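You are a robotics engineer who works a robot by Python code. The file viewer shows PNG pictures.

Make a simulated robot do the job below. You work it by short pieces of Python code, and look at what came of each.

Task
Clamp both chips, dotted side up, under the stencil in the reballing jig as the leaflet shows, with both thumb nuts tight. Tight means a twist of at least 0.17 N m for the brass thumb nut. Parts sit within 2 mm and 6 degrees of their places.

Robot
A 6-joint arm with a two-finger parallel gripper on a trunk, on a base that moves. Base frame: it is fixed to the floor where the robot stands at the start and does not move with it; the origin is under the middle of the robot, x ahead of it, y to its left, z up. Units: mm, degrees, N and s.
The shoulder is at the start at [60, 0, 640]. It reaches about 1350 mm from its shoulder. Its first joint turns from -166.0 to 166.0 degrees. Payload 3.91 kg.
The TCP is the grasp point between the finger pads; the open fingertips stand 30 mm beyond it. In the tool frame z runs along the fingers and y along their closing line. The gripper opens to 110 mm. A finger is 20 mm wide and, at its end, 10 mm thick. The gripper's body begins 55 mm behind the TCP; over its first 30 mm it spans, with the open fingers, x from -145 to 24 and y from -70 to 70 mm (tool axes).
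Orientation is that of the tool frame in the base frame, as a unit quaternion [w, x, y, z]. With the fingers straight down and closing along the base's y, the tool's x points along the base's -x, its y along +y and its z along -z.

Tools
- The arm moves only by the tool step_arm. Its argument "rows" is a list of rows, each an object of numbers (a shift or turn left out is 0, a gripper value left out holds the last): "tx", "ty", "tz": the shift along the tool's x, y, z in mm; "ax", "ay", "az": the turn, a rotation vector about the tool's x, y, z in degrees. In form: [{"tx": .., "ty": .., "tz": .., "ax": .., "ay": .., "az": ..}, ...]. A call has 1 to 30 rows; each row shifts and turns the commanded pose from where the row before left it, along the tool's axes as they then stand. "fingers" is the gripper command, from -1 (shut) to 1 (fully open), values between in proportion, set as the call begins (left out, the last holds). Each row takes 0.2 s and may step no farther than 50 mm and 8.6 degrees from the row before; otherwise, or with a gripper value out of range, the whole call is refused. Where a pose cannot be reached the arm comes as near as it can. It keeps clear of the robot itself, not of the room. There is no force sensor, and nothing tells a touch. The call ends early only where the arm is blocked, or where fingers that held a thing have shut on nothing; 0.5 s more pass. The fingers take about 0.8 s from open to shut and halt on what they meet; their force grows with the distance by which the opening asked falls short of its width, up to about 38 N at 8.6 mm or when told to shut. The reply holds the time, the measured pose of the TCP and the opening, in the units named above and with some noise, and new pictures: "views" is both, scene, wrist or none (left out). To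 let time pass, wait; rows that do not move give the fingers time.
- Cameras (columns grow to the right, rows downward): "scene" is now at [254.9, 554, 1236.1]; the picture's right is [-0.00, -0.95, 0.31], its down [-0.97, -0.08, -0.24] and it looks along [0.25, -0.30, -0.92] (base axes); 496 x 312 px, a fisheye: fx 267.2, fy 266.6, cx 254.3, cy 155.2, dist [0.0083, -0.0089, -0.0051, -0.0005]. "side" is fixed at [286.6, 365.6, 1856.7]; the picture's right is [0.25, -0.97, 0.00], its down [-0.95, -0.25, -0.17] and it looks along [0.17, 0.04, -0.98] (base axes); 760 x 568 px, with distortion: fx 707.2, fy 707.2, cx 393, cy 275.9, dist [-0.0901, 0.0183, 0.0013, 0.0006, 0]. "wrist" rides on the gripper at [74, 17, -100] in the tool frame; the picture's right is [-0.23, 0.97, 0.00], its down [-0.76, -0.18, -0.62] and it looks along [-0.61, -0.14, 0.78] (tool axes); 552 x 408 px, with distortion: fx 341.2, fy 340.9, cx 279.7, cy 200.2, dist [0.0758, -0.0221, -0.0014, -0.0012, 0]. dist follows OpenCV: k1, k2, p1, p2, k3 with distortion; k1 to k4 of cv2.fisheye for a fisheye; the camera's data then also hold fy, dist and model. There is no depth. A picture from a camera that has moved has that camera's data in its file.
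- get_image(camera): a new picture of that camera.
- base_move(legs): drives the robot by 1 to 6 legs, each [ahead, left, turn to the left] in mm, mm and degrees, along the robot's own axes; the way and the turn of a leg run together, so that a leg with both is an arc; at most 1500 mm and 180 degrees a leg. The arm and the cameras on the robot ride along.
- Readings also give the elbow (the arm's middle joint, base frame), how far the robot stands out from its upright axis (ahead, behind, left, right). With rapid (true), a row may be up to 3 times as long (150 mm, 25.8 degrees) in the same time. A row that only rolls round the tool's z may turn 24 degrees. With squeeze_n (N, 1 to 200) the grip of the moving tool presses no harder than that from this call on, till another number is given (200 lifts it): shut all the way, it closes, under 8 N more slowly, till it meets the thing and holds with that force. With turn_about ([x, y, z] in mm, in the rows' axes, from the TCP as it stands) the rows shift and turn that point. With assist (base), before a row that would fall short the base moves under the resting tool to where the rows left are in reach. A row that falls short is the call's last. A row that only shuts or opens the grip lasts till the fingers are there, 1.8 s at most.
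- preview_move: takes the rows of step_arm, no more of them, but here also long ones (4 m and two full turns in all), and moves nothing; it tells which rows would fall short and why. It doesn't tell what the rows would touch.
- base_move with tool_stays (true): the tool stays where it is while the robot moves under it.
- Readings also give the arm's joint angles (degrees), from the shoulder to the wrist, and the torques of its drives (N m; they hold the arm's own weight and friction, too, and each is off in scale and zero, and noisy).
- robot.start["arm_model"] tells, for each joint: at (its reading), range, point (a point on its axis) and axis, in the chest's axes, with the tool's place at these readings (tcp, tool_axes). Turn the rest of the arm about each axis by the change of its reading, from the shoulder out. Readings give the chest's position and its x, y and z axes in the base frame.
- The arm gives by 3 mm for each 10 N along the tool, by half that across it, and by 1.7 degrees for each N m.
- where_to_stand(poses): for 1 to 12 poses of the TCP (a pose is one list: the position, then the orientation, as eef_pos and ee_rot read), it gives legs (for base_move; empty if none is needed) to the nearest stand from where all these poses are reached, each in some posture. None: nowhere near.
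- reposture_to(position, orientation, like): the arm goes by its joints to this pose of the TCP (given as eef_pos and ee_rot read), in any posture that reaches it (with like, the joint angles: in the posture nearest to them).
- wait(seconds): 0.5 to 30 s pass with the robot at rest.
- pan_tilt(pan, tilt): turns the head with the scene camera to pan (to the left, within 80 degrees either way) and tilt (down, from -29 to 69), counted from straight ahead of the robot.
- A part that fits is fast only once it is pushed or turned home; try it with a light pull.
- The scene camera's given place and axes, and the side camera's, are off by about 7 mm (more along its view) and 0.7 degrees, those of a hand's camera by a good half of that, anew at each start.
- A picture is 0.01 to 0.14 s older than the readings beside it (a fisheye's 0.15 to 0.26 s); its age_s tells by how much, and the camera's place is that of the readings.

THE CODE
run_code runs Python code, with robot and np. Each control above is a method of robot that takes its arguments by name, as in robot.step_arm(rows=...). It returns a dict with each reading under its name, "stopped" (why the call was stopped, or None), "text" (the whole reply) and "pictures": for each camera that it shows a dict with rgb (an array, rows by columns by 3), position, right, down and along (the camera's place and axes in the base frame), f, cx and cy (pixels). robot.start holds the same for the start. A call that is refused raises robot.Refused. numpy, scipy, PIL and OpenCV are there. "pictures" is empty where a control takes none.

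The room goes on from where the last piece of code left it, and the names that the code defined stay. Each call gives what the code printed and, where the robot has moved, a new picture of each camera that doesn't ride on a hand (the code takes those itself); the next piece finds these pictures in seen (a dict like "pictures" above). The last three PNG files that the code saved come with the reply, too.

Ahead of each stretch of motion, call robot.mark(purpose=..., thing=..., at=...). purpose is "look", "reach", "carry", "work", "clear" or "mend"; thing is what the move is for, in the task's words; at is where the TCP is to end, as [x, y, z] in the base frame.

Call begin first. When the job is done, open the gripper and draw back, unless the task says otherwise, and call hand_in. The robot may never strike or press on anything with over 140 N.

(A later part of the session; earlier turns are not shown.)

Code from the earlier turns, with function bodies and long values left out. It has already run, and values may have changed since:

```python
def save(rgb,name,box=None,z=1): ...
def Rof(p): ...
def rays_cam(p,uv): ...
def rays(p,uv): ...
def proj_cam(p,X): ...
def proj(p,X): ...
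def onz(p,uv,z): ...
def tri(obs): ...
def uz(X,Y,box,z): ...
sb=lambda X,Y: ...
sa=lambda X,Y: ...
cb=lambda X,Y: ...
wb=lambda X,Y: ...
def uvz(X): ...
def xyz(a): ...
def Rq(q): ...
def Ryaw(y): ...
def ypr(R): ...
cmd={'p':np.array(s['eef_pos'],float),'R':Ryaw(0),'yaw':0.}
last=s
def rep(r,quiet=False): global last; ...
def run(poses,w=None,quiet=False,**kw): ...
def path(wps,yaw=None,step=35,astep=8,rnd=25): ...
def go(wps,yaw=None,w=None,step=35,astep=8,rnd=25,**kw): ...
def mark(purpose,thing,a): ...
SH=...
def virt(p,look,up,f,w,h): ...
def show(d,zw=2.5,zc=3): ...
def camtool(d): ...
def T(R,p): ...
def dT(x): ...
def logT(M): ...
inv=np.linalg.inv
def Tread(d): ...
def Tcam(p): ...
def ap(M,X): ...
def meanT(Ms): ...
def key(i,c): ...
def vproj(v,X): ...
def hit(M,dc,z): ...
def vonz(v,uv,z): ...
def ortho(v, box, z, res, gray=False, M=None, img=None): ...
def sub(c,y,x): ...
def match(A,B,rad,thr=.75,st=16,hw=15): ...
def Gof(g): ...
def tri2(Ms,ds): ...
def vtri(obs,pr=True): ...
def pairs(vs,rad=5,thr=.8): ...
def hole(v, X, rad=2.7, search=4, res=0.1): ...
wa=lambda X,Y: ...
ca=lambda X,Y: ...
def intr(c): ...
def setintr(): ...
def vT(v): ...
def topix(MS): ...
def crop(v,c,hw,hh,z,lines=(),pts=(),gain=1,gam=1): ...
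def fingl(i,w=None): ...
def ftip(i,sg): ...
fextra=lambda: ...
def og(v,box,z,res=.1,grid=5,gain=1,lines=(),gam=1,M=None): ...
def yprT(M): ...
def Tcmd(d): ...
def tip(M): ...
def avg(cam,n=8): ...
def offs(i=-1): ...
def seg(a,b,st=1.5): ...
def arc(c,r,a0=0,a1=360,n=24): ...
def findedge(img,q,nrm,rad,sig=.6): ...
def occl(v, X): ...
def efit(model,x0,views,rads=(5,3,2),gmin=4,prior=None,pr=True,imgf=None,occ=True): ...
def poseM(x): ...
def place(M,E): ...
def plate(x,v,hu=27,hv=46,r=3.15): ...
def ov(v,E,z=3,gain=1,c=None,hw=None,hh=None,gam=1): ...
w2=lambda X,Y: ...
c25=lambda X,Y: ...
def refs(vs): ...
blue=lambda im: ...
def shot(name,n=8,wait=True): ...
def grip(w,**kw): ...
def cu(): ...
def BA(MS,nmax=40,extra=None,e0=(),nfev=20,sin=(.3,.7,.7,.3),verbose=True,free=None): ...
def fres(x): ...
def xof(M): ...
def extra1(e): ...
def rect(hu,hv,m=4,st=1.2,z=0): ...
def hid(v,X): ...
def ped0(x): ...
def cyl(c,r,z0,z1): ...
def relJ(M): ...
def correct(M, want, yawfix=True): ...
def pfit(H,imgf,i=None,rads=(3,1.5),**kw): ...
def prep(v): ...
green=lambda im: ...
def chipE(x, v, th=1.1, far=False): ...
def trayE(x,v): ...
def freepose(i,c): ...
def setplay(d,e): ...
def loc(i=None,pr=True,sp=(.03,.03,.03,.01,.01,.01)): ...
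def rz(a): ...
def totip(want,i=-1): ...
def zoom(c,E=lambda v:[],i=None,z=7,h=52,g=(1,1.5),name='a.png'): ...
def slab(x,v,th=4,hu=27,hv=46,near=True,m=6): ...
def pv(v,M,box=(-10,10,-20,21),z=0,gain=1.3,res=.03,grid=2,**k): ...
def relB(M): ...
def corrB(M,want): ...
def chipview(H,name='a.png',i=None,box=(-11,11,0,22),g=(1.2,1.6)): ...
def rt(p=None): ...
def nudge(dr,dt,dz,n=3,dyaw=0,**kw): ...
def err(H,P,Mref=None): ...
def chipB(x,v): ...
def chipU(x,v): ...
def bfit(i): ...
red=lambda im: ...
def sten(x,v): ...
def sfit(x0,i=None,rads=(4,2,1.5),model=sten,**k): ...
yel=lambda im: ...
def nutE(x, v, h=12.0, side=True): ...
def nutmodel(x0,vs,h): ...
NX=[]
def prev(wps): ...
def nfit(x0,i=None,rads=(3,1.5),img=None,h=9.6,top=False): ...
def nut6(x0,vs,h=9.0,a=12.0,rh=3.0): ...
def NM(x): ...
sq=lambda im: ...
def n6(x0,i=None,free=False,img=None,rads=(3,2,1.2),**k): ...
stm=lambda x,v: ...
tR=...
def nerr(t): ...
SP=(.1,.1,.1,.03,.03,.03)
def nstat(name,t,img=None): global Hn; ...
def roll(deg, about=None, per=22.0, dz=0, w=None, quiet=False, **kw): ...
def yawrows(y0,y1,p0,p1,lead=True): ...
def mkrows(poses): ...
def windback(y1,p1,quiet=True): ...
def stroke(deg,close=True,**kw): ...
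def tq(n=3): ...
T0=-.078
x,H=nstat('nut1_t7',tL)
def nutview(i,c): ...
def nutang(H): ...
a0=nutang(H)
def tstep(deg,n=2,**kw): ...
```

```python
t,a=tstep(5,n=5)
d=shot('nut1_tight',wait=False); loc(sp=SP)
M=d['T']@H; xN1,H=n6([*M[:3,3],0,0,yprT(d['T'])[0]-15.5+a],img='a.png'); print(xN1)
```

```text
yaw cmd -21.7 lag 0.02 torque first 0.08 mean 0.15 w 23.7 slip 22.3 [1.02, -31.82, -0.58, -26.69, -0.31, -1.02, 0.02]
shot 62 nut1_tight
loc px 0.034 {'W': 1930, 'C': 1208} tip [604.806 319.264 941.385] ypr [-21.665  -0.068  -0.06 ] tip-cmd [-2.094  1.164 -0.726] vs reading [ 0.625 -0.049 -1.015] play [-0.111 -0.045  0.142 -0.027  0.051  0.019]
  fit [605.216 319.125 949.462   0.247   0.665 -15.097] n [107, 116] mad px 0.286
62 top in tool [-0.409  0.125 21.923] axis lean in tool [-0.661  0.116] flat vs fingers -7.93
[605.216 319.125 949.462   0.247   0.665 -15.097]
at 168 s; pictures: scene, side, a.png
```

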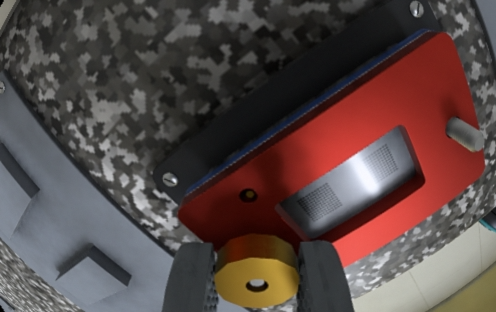

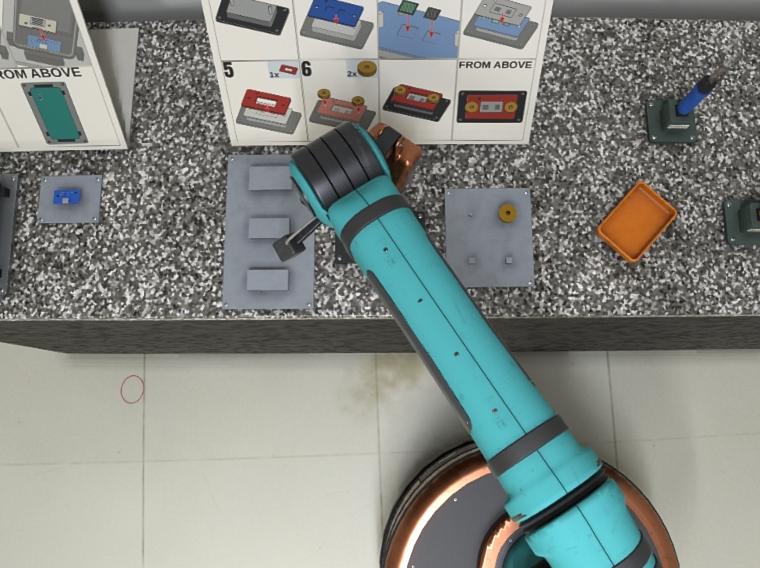

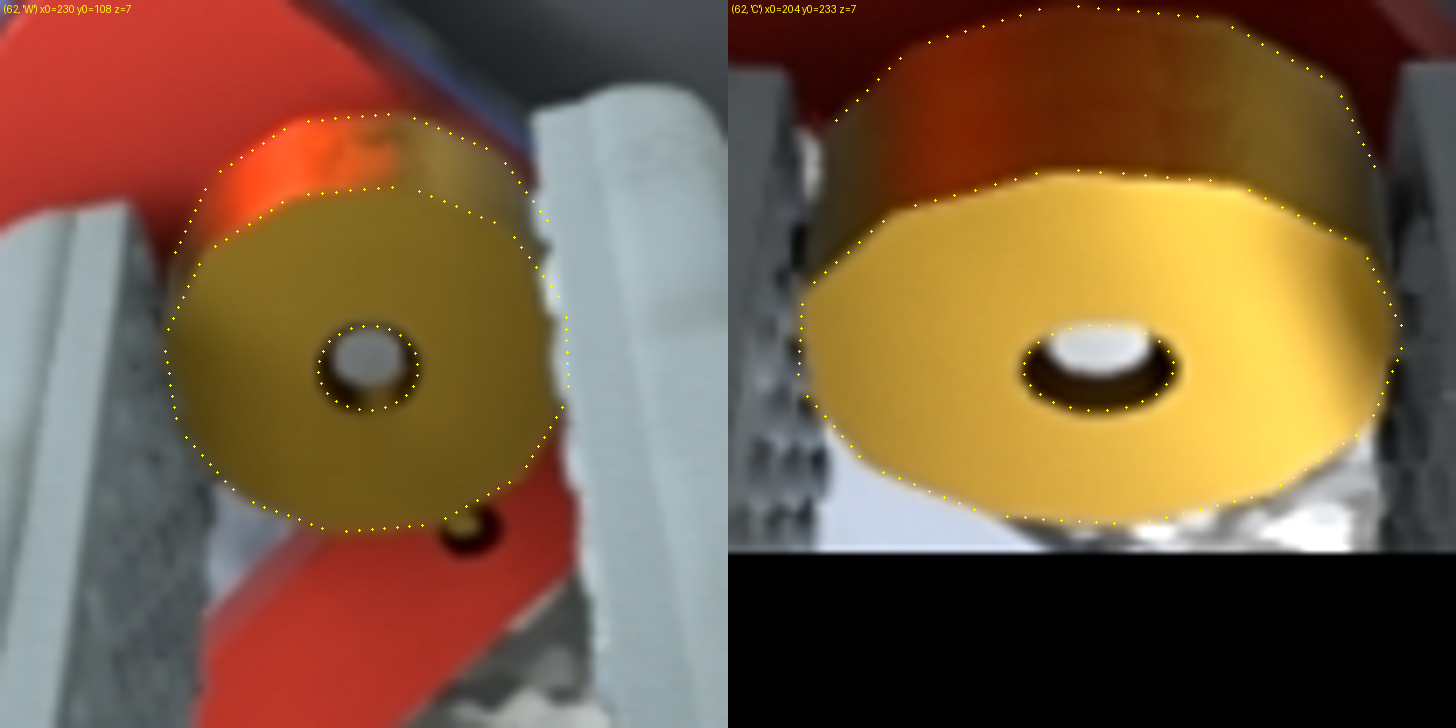

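```python
grip(0,squeeze_n=200,quiet=True)
t,a=tstep(6,n=4)
```

```text
yaw cmd -27.7 lag -0.07 torque first 0.18 mean 0.18 w 23.7 slip 28.1 [-1.71, -32.29, -1.27, -25.88, 0.27, -0.91, 0.12]
at 170 s; pictures: scene, side
```

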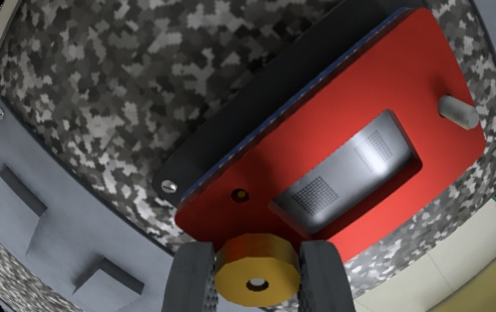

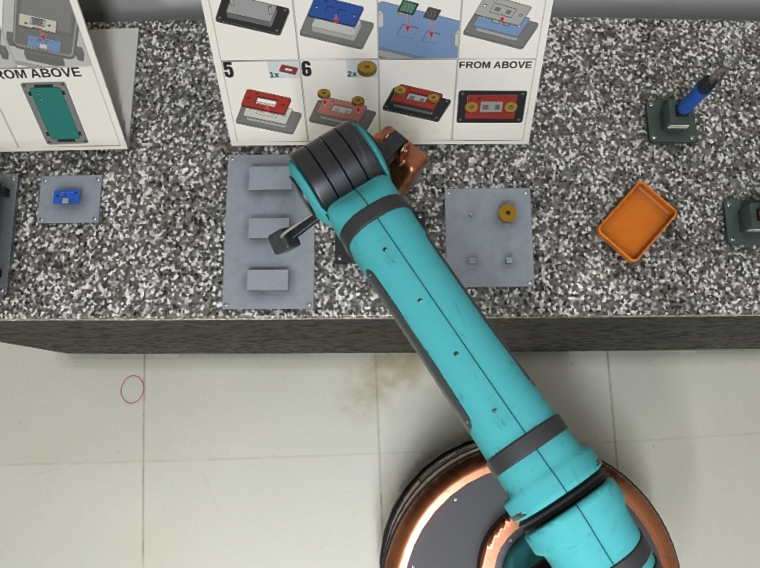

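```python
t,a=tstep(21,n=3)
if t<.33: t,a=tstep(4,n=3)
```

```text
yaw cmd -48.7 lag -0.33 torque first 0.09 mean 0.07 w 22.8 slip 20.4 [-0.86, -30.85, -0.88, -22.72, -0.26, 0.64, -0.05]
yaw cmd -52.7 lag -0.02 torque first 0.14 mean 0.17 w 22.8 slip 22.8 [-0.71, -31.84, -0.98, -22.51, -0.22, 0.43, 0.15]
at 174 s; pictures: scene, side
```

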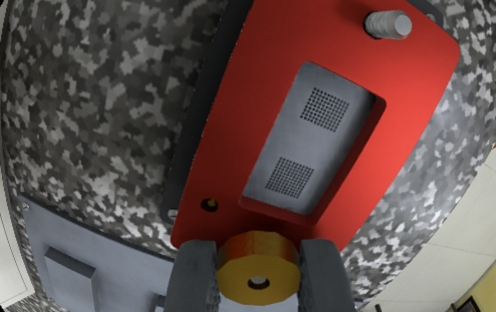

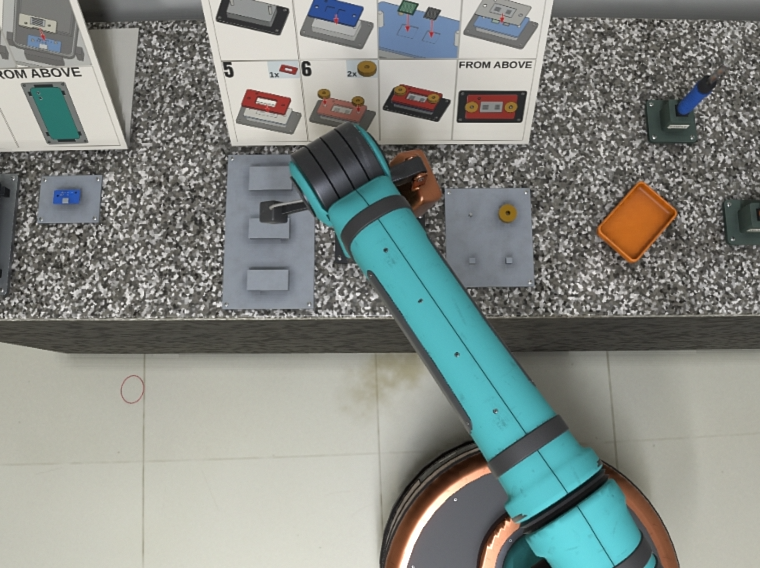

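```python
t,a=tstep(4,n=3)
if t<.3: t,a=tstep(4,n=3)
```

```text
yaw cmd -56.7 lag 0.49 torque first 0.42 mean 0.39 w 22.8 slip 25.0 [-0.38, -31.72, -0.68, -21.99, -0.3, 0.23, 0.24]
at 175 s; pictures: scene, side
```

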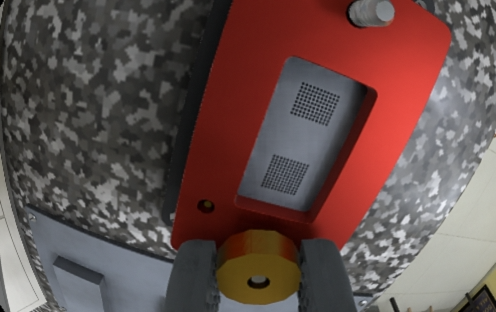

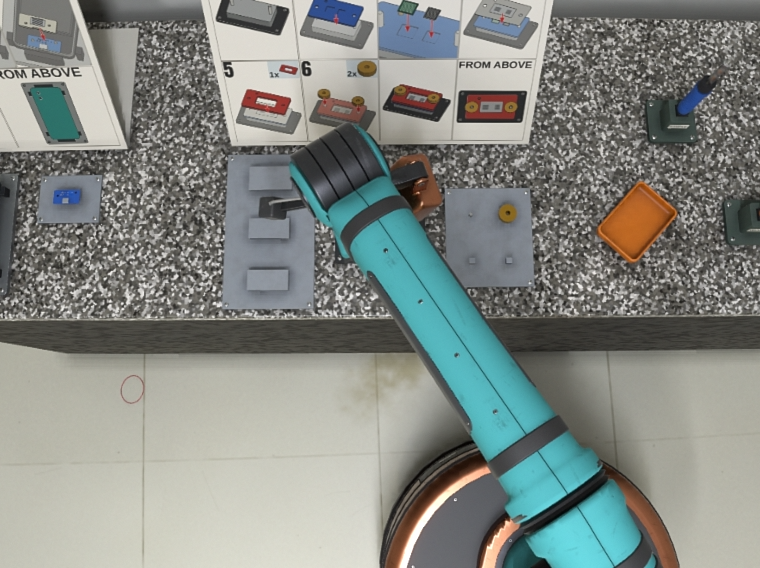

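```python
mark('clear','brass thumb nut',cu()+[0,0,25])
grip(32,quiet=True)
o=np.array([-2.2,1.5,.0]); n2=np.r_[NX[1][:2],0]; mark('reach','brass thumb nut',n2+[0,0,943])
go([cu()+[0,0,36],n2+[0,0,1004]-o,n2+[0,0,956]-o],yaw=60.2,step=25,astep=8.4,rnd=18)
d=shot('nut2_hover'); loc(); show(d,2,2.5)
x2,H=n6([*NX[1][:2],921,0,0,14.7],img='c.png')
```

```text
t 179.6 stop None uvz [632.258 108.378 955.1  ] err [-3.752  1.926 -0.9  ] ypr [59.845 -0.25   0.054] w 31.9
   q [-27.6, -0.5, 0.0, 102.7, 0.2, 77.9, -32.2] tau [-0.8, -26.11, -1.37, -24.48, 0.03, -0.05, -0.06]
t 180.1 stop None uvz [632.258 108.378 955.3  ] err [-3.752  1.926 -0.7  ] ypr [59.746 -0.25   0.054] w 31.9
   q [-27.6, -0.5, 0.0, 102.7, 0.2, 77.9, -32.1] tau [-0.18, -25.73, -1.06, -25.0, 0.21, 0.01, -0.08]
shot 63 nut2_hover
loc px 0.037 {'W': 1061, 'C': 1080} tip [633.551 107.847 925.121] ypr [59.735 -0.138  0.134] tip-cmd [-2.458  1.395 -0.879] vs reading [ 1.366 -0.602 -0.179] play [ 0.017  0.187  0.159  0.002 -0.011 -0.019]
  fit [633.774 107.937 920.952  -0.188   0.068  14.442] n [135, 143] mad px 0.15
63 top in tool [-0.222 -0.105 34.169] axis lean in tool [-0.175  0.28 ] flat vs fingers 0.21
at 180 s; pictures: scene, side, a.png, b.png, c.png
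```

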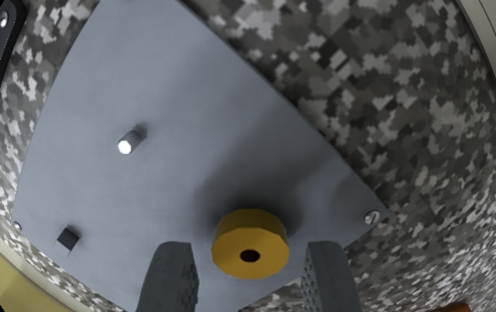

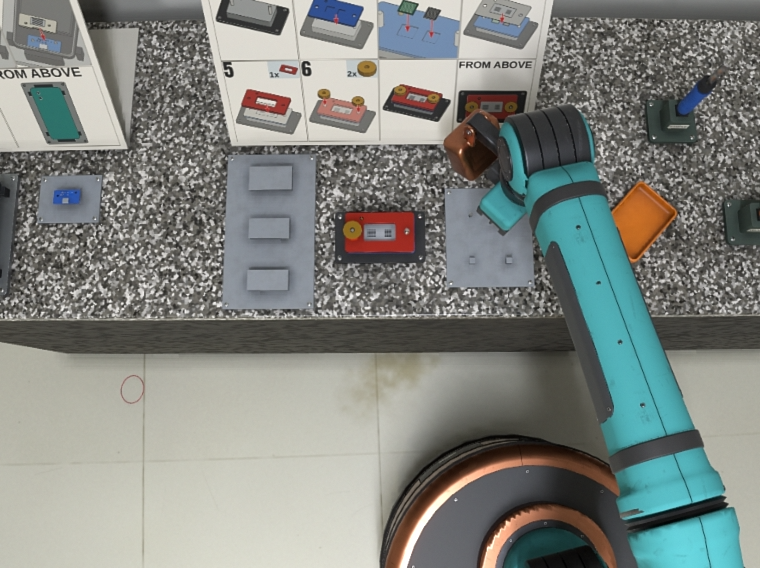

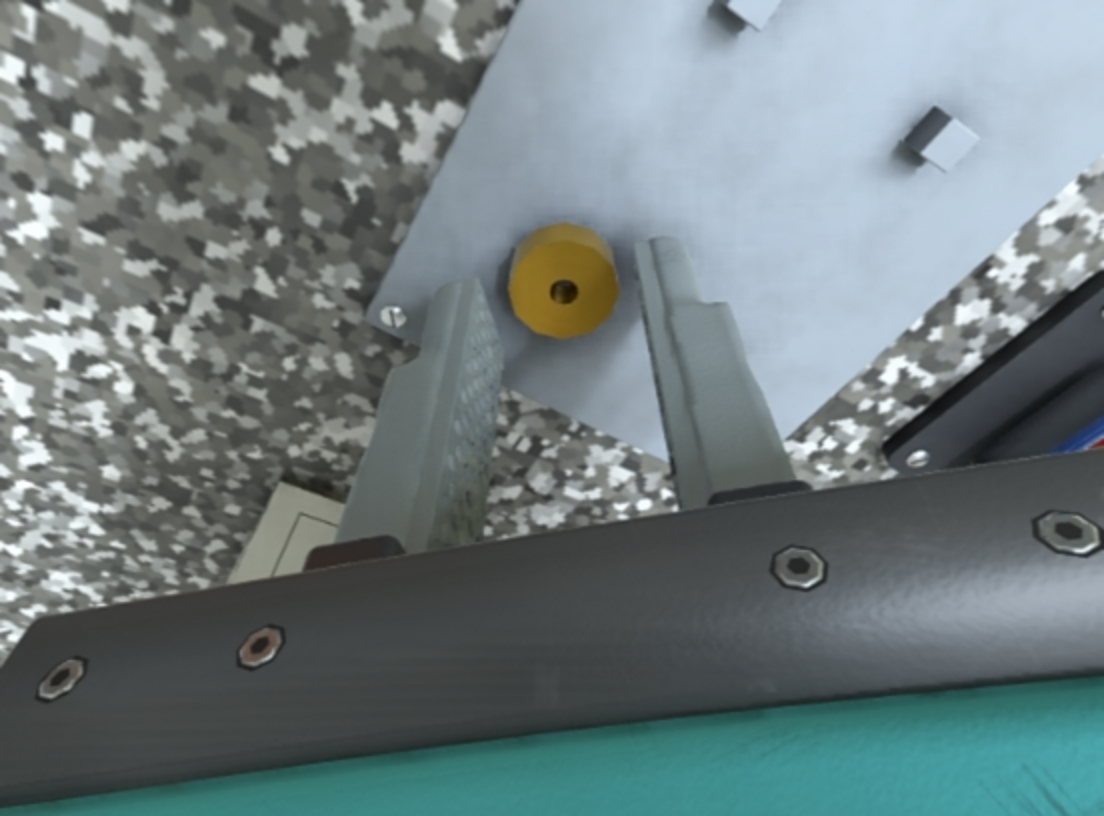

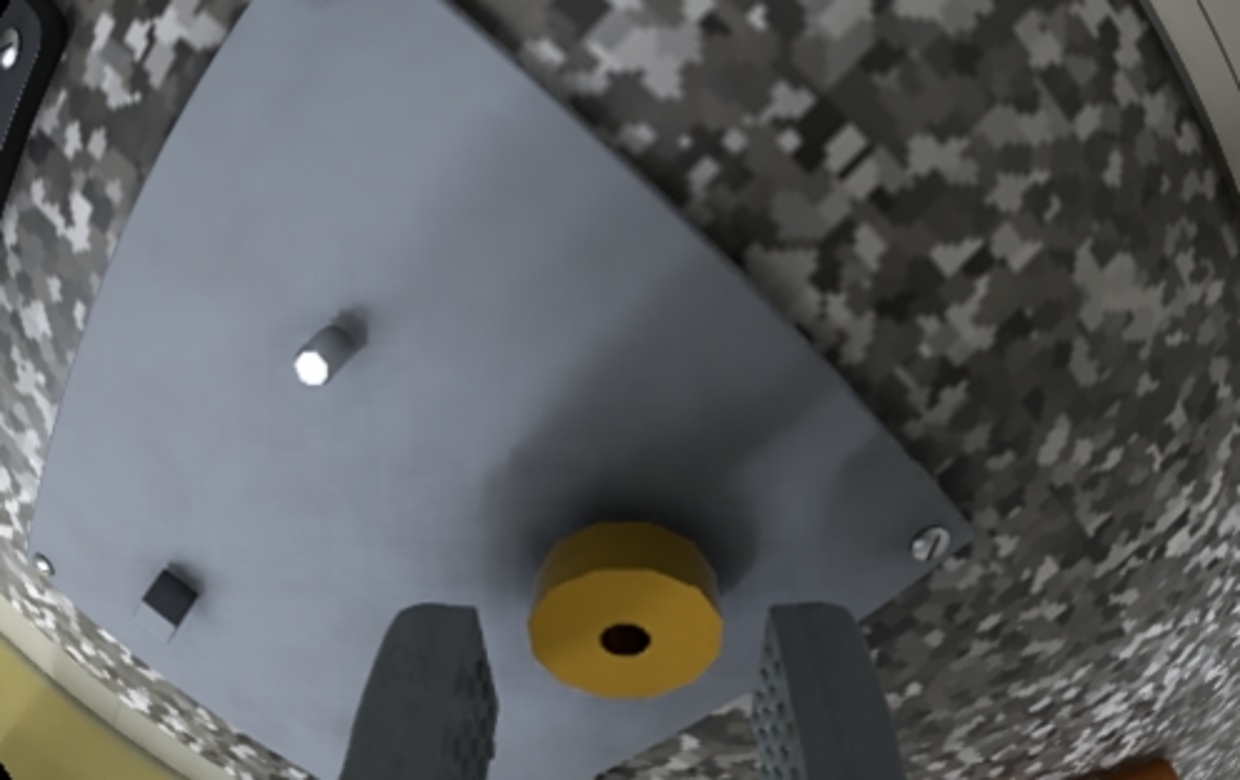

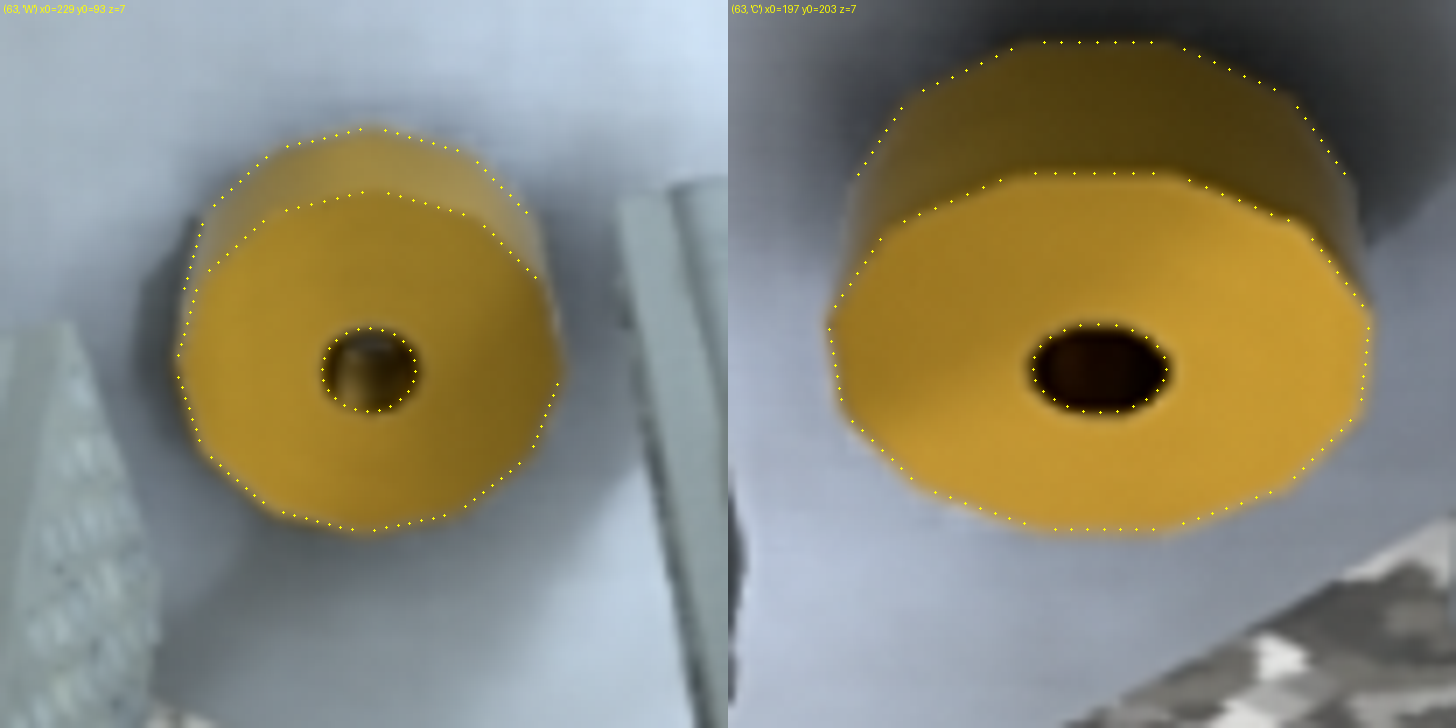

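```python
go([cu()+[.1,0,-12.2]],step=5,quiet=True)
r=grip(0,squeeze_n=18); assert 22<r['grip_width']<25.5
o=np.array([-1.6,.7,-.5]); ps=np.r_[tR[:2],0]; mark('carry','brass thumb nut',ps+[0,0,975.5])
c0=cu()
go([c0+[0,0,20]],step=7,quiet=True)
go([c0+[0,0,62],ps+[0,0,1006]-o,ps+[0,0,988]-o],yaw=206,step=25,astep=8.4,rnd=25)
d=shot('nut2_over'); loc(sp=SP); show(d,2,2.5)
H[:3,3]=[0,0,21.9]; a=nutang(H); print(a)
x2,H=n6([*ap(d['T'],H[:3,3]),0,0,yprT(d['T'])[0]-15.5+a],img='c.png',rads=(4,3,2,1.2))
NB=H[:3,3]+[0,0,13]; e=nerr(tR)
```

```text
t 182.4 stop None uvz [632.863 106.446 942.9  ] err [-3.246 -0.006 -0.9  ] ypr [59.902 -0.222 -0.057] w 23.6
   q [-27.6, -0.4, 0.0, 103.8, 0.0, 76.7, -32.4] tau [-0.66, -25.24, -0.54, -24.73, -0.01, -0.15, -0.07]
t 187.8 stop None uvz [603.181 247.509 988.   ] err [-3.051  0.995 -0.5  ] ypr [-154.234   -0.114    0.005] w 23.6
   q [-41.3, 0.9, 0.0, 97.7, 0.1, 81.3, -164.5] tau [-0.92, -28.0, -1.09, -24.0, 0.13, -0.14, 0.01]
t 188.3 stop None uvz [603.577 247.814 987.7  ] err [-2.655  1.3   -0.8  ] ypr [-154.234   -0.234   -0.104] w 23.6
   q [-41.3, 0.9, 0.0, 97.7, 0.1, 81.5, -164.5] tau [-0.51, -27.54, -0.99, -25.18, -0.01, 0.14, -0.07]
shot 64 nut2_over
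loc px 0.043 {'W': 629, 'C': 1649} tip [604.548 248.251 958.167] ypr [-154.15    -0.332    0.089] tip-cmd [-1.685  1.737 -0.333] vs reading [1.144 0.391 0.466] play [-0.289  0.03   0.038 -0.007  0.133 -0.056]
29.7
  fit [ 603.524  248.006  966.497   -0.286   -0.209 -139.966] n [106, 115] mad px 0.177
64 top in tool [-1.097  0.036 21.676] axis lean in tool [-0.464 -0.467] flat vs fingers -0.32
nut bottom - stud tip [-1.184  0.812  5.28 ] r,t -0.72 1.24 offs r,t -0.77 2.29
at 188 s; pictures: scene, side, a.png, b.png, c.png
```

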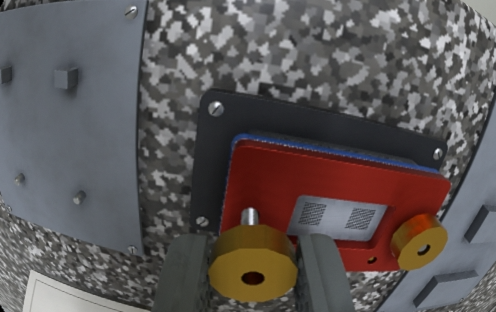

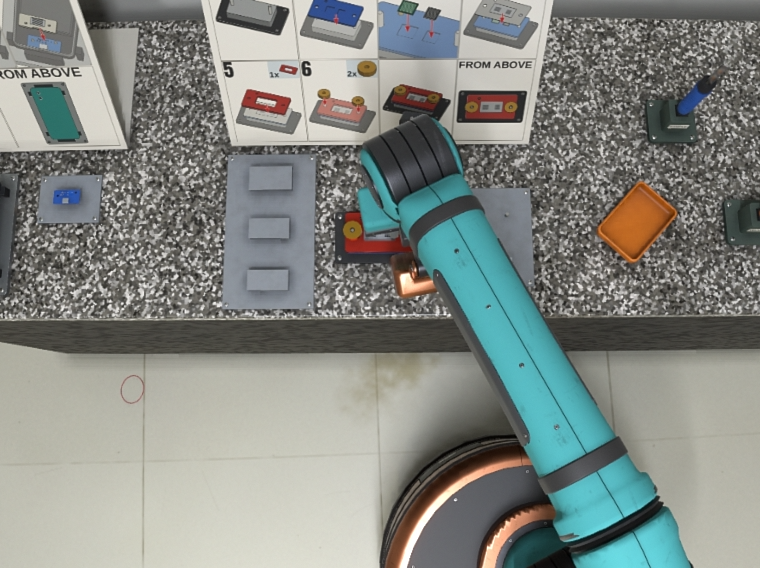

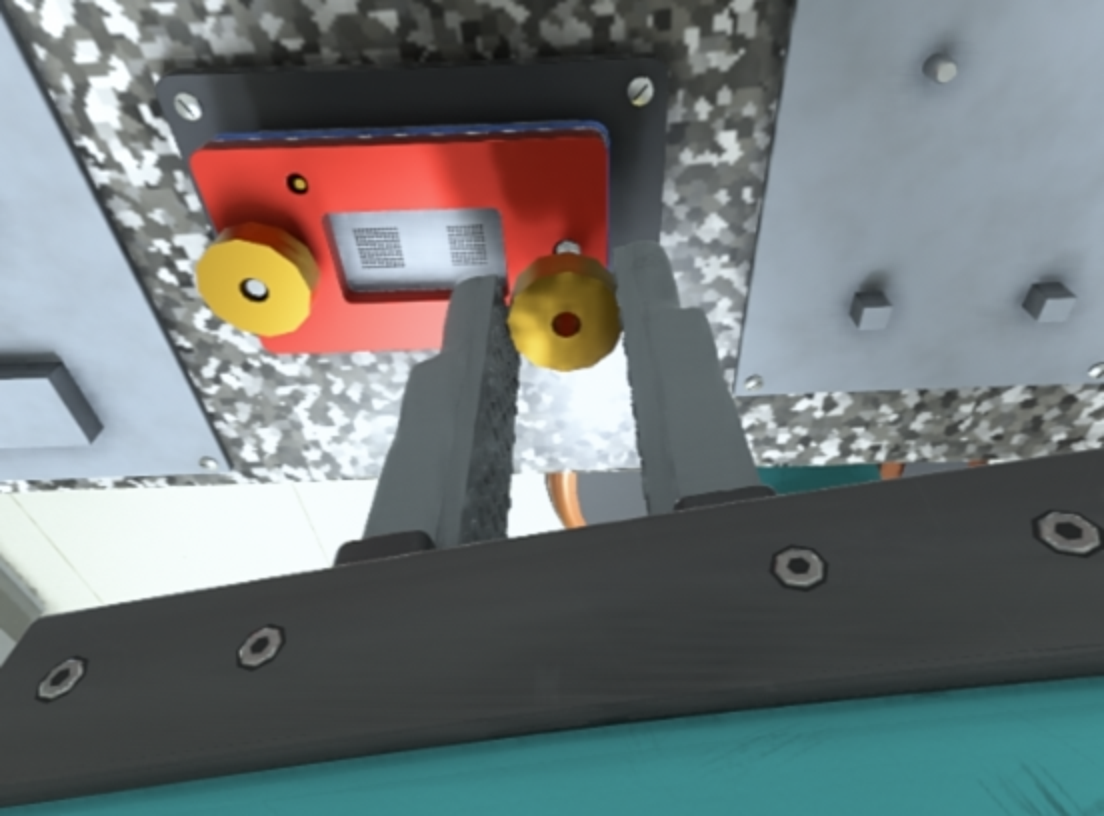

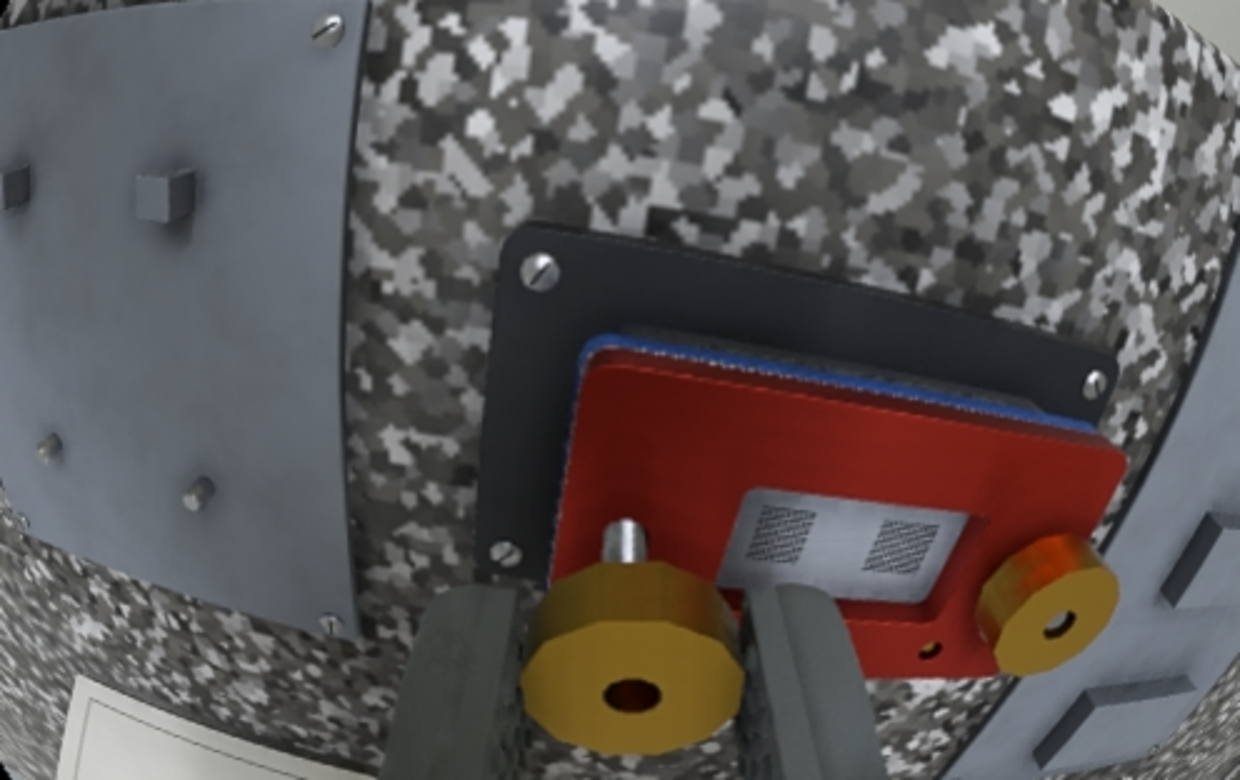

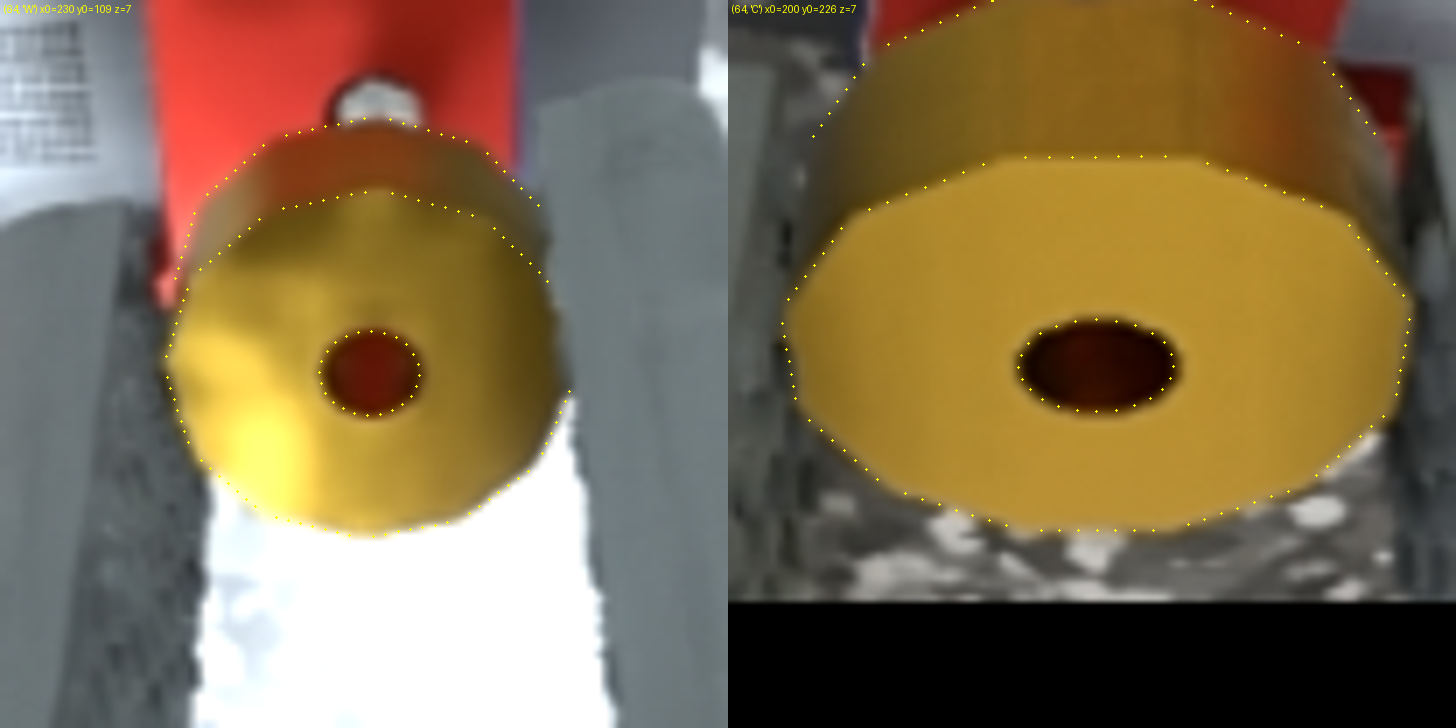

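```python
e=nerr(tR); print(e, cu(), cmd)
p1=cu()-e*np.array([.75,.55,1])+np.array([0,0,1.3]); go([p1],step=2)
d=shot('nut2_tip'); loc(sp=SP); print(nerr(tR)); show(d,2,2.5)
```

```text
nut bottom - stud tip [-1.184  0.812  5.28 ] r,t -0.72 1.24 offs r,t -0.77 2.29
[-1.184  0.812  5.28 ] [606.233 246.514 988.5  ] {'p': array([518.306, 399.557, 988.5  ]), 'R': array([[ 0.899,  0.438,  0.   ],
       [ 0.438, -0.899,  0.   ],
       [ 0.   ,  0.   , -1.   ]]), 'yaw': 206}
t 189.5 stop None uvz [605.655 245.577 984.3  ] err [-1.465 -0.49  -0.22 ] ypr [-154.234   -0.234   -0.104] w 23.6
   q [-41.1, 1.0, 0.0, 98.0, 0.1, 81.0, -164.7] tau [-0.46, -27.16, -0.94, -24.94, 0.04, 0.16, -0.08]
t 190.0 stop None uvz [605.655 245.577 984.4  ] err [-1.465 -0.49  -0.12 ] ypr [-154.234   -0.234   -0.104] w 23.6
   q [-41.1, 1.0, 0.0, 98.0, 0.1, 81.1, -164.7] tau [-0.87, -27.84, -0.84, -24.94, -0.03, 0.16, -0.1]
shot 65 nut2_tip
loc px 0.042 {'W': 593, 'C': 1542} tip [605.668 246.505 954.1  ] ypr [-154.161   -0.315    0.084] tip-cmd [-1.452  0.437 -0.42 ] vs reading [ 0.178  0.883 -0.3  ] play [-0.273  0.046  0.054 -0.003  0.118 -0.052]
nut bottom - stud tip [-0.062 -0.935  1.213] r,t -0.46 -0.82 offs r,t -1.12 1.02
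[-0.062 -0.935  1.213]
at 190 s; pictures: scene, side, a.png, b.png
```

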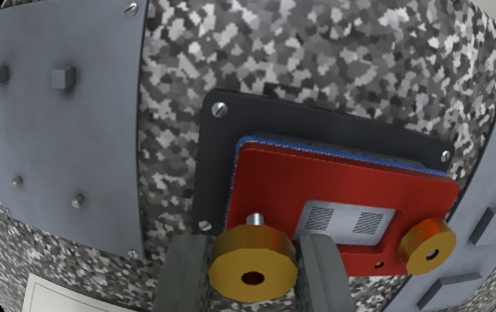

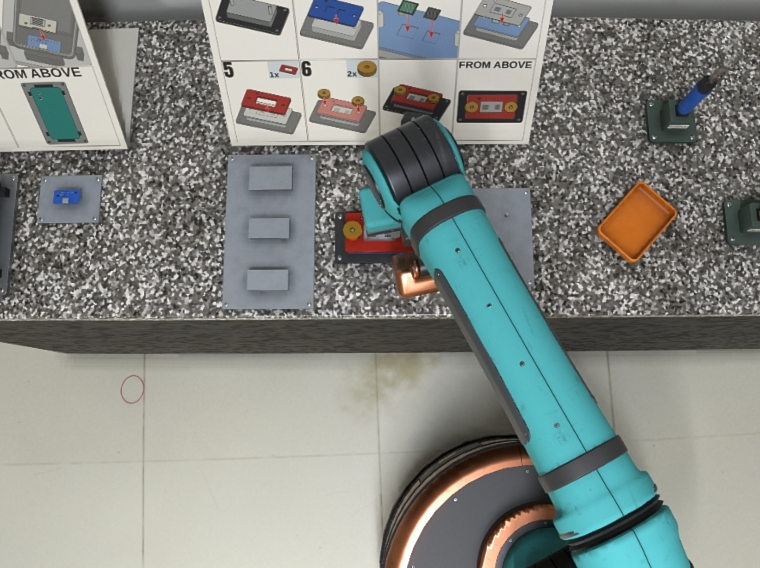

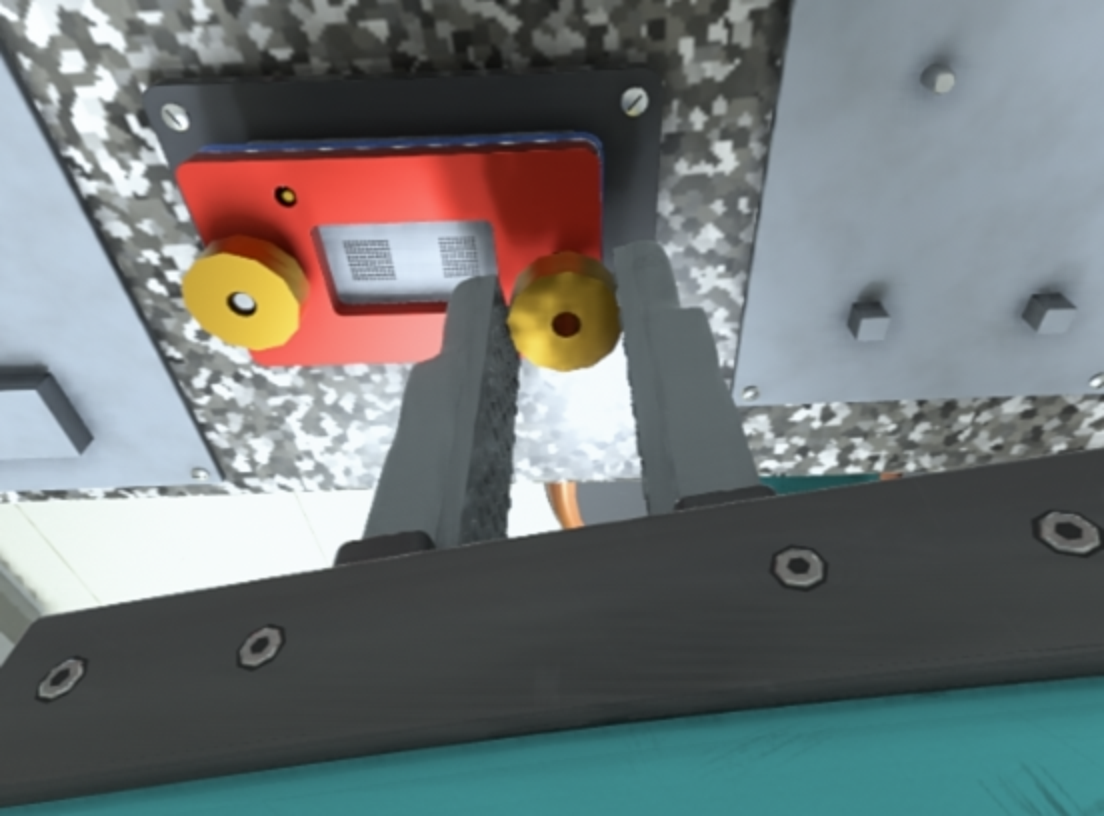

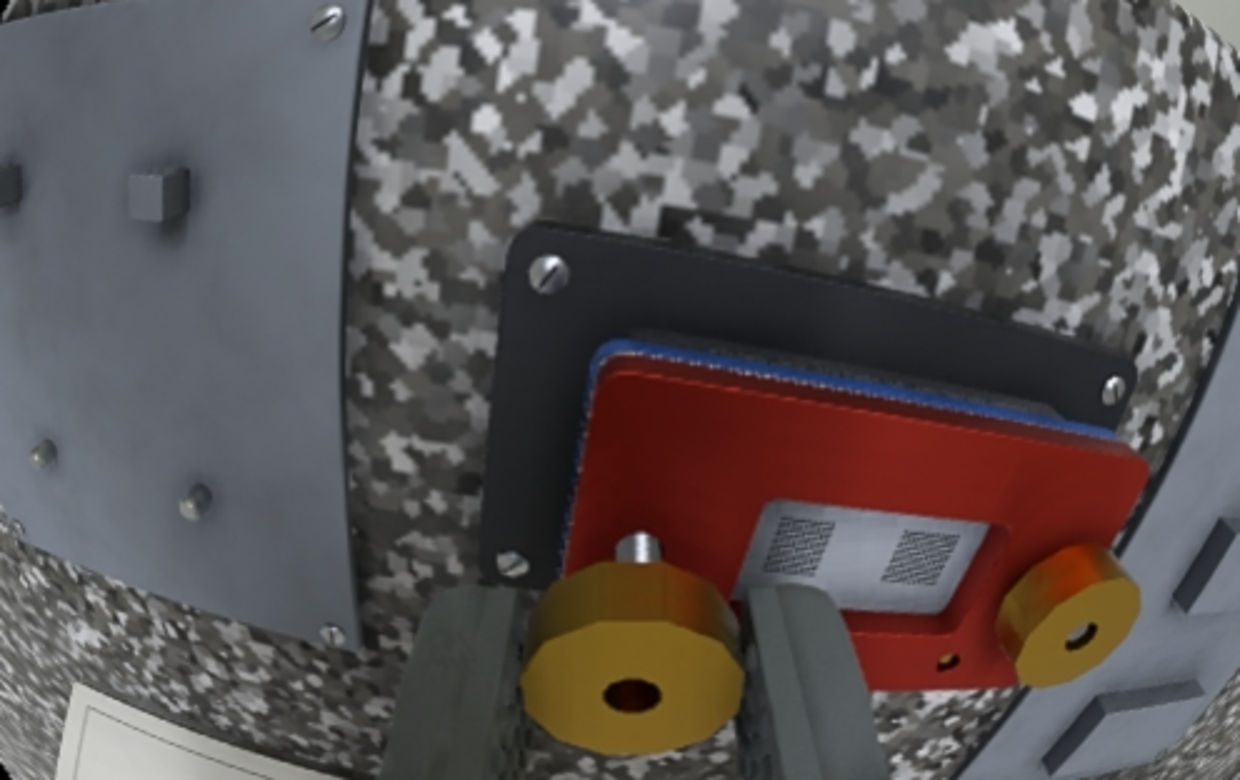

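```python
Hn=H.copy()
p1=cu()+np.array([0.05,0.6,-0.8]); go([p1],step=2)
d=shot('nut2_tip2'); loc(sp=SP); print(nerr(tR))
```

```text
t 190.7 stop None uvz [604.996 247.317 983.7  ] err [-2.175  0.649 -0.02 ] ypr [-154.234   -0.349   -0.099] w 23.6
   q [-41.2, 1.0, 0.0, 98.1, 0.1, 81.0, -164.6] tau [-0.12, -27.98, -1.05, -25.39, 0.05, 0.32, -0.12]
t 191.2 stop None uvz [604.873 247.247 983.8  ] err [-2.298  0.58   0.08 ] ypr [-154.234   -0.229    0.01 ] w 23.6
   q [-41.2, 1.0, 0.0, 98.1, 0.1, 81.0, -164.6] tau [-0.74, -28.03, -1.19, -24.88, -0.03, 0.21, -0.02]
shot 66 nut2_tip2
loc px 0.043 {'W': 609, 'C': 1506} tip [605.693 247.04  953.366] ypr [-154.16    -0.311    0.085] tip-cmd [-1.477  0.373 -0.355] vs reading [ 0.983 -0.251 -0.435] play [-0.268  0.053  0.054 -0.     0.115 -0.051]
nut bottom - stud tip [-0.037 -0.399  0.478] r,t -0.21 -0.34 offs r,t -1.17 0.97
[-0.037 -0.399  0.478]
at 191 s; pictures: scene, side
```

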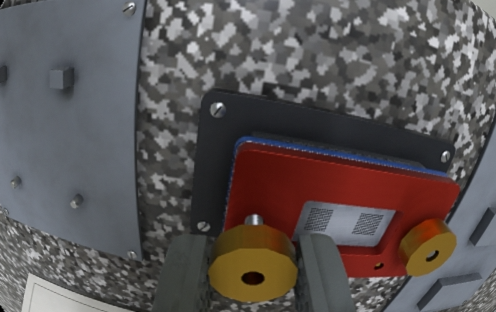

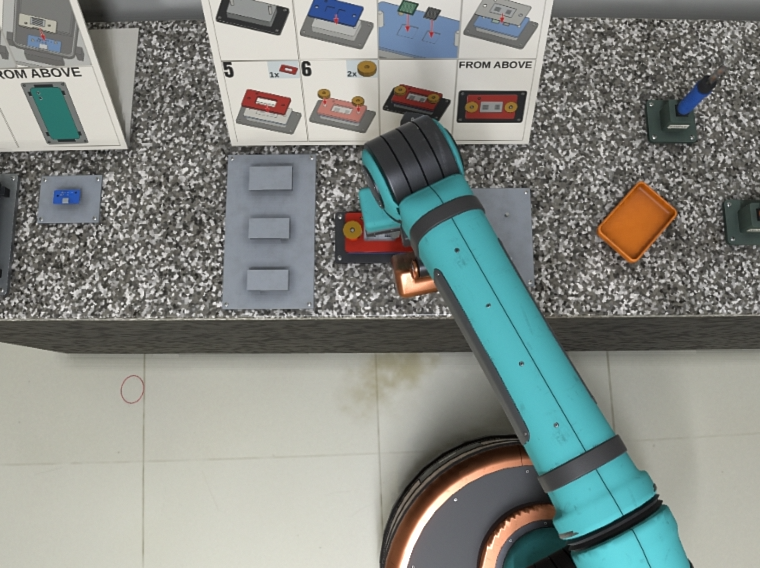

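```python
p0=cu(); go([p0+np.array([0.02,0.25,-0.4]), p0+np.array([0.05,0.3,-9.0])],step=1.5)
x,Hx=nstat('nut2_on',tR); show(SH[-1] if isinstance(SH,list) else d,2,2.5)
```

```text
t 192.9 stop None uvz [605.424 246.99  976.7  ] err [-1.796  0.023  1.98 ] ypr [-154.234   -0.234   -0.104] w 23.2
   q [-41.3, 1.0, 0.0, 98.9, -0.1, 80.1, -164.5] tau [-1.67, -24.47, -1.1, -23.15, 0.51, 0.2, -0.14]
t 193.4 stop None uvz [605.521 246.964 976.7  ] err [-1.7   -0.004  1.98 ] ypr [-154.234   -0.349   -0.099] w 23.1
   q [-41.3, 1.1, 0.0, 98.8, -0.1, 80.2, -164.5] tau [-1.49, -24.33, -1.2, -23.48, 0.47, -0.19, -0.09]
shot 67 nut2_on
loc px 0.043 {'W': 548, 'C': 1292} tip [604.929 247.333 945.575] ypr [-154.118   -0.33    -0.064] tip-cmd [-2.292  0.366  0.855] vs reading [-0.419  0.403 -1.125] play [-0.279  0.074  0.051 -0.005  0.114 -0.059]
  fit [ 604.753  247.241  953.553   -0.081   -0.629 -174.186] n [106, 108] mad px 0.281
67 top in tool [-0.237  0.059 22.024] axis lean in tool [-0.94 -0.19] flat vs fingers -4.57
== nut top z 953.55 gap to frame 4.15 on stud 7.66 xy [0.12  0.027] tilt [-0.081 -0.629]
at 193 s; pictures: scene, side, a.png, b.png
```

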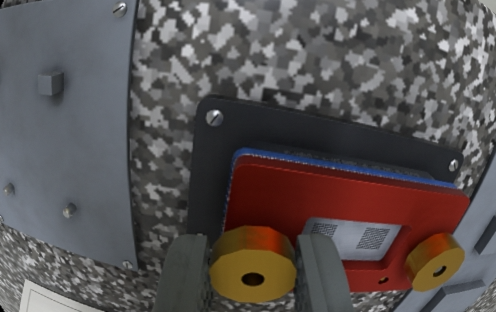

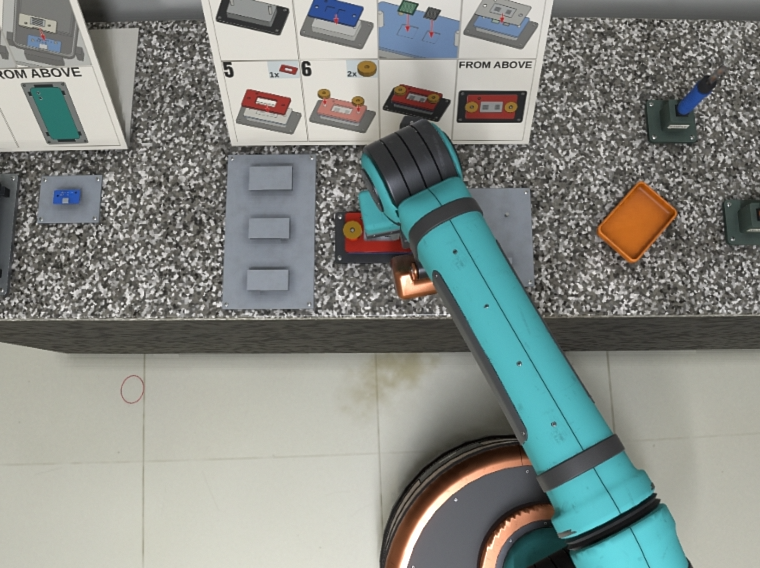

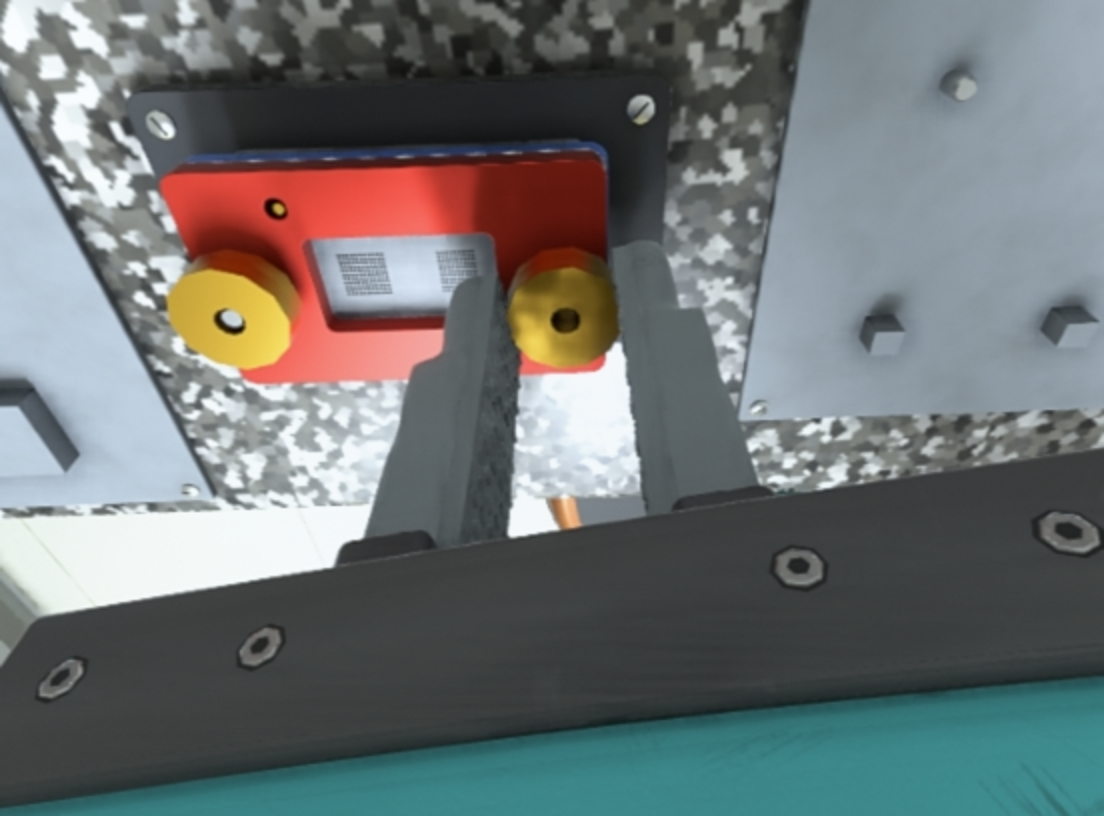

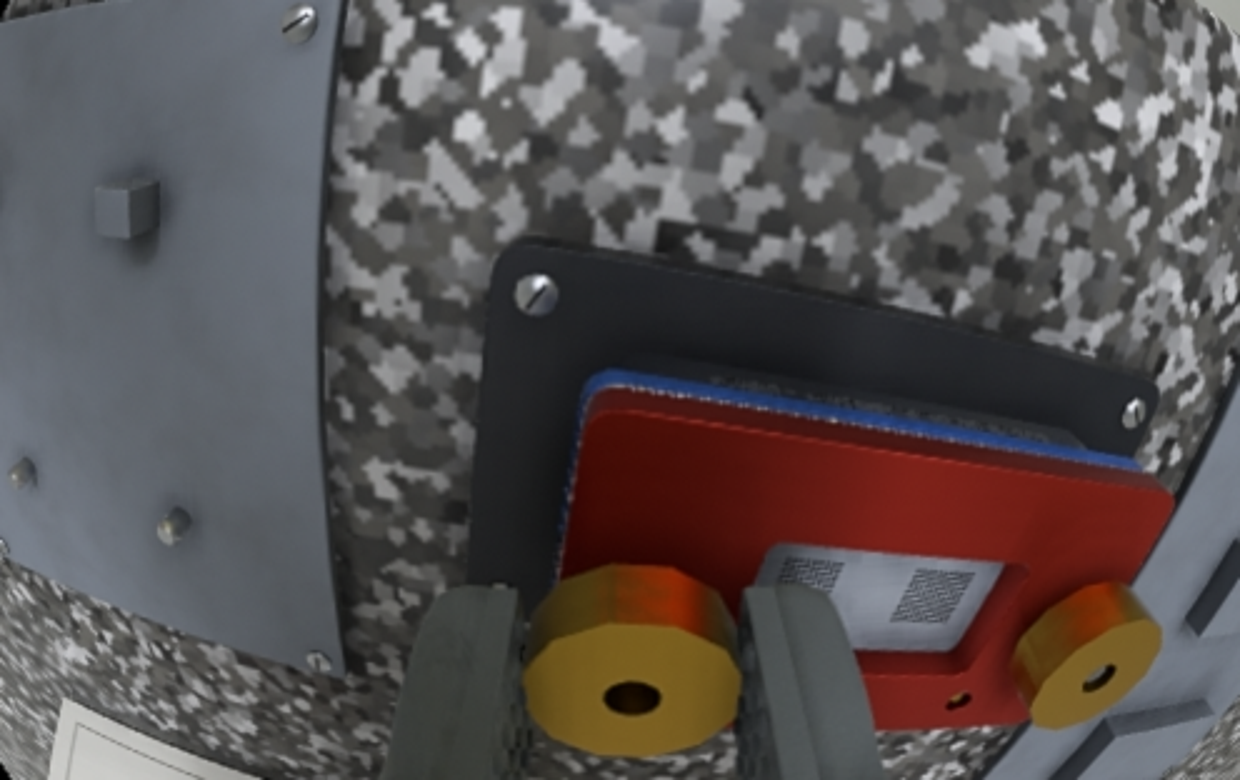

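```python
print(cu())
```

```text
[607.22  246.967 974.72 ]
at 193 s; pictures: none, as the robot has not moved
```

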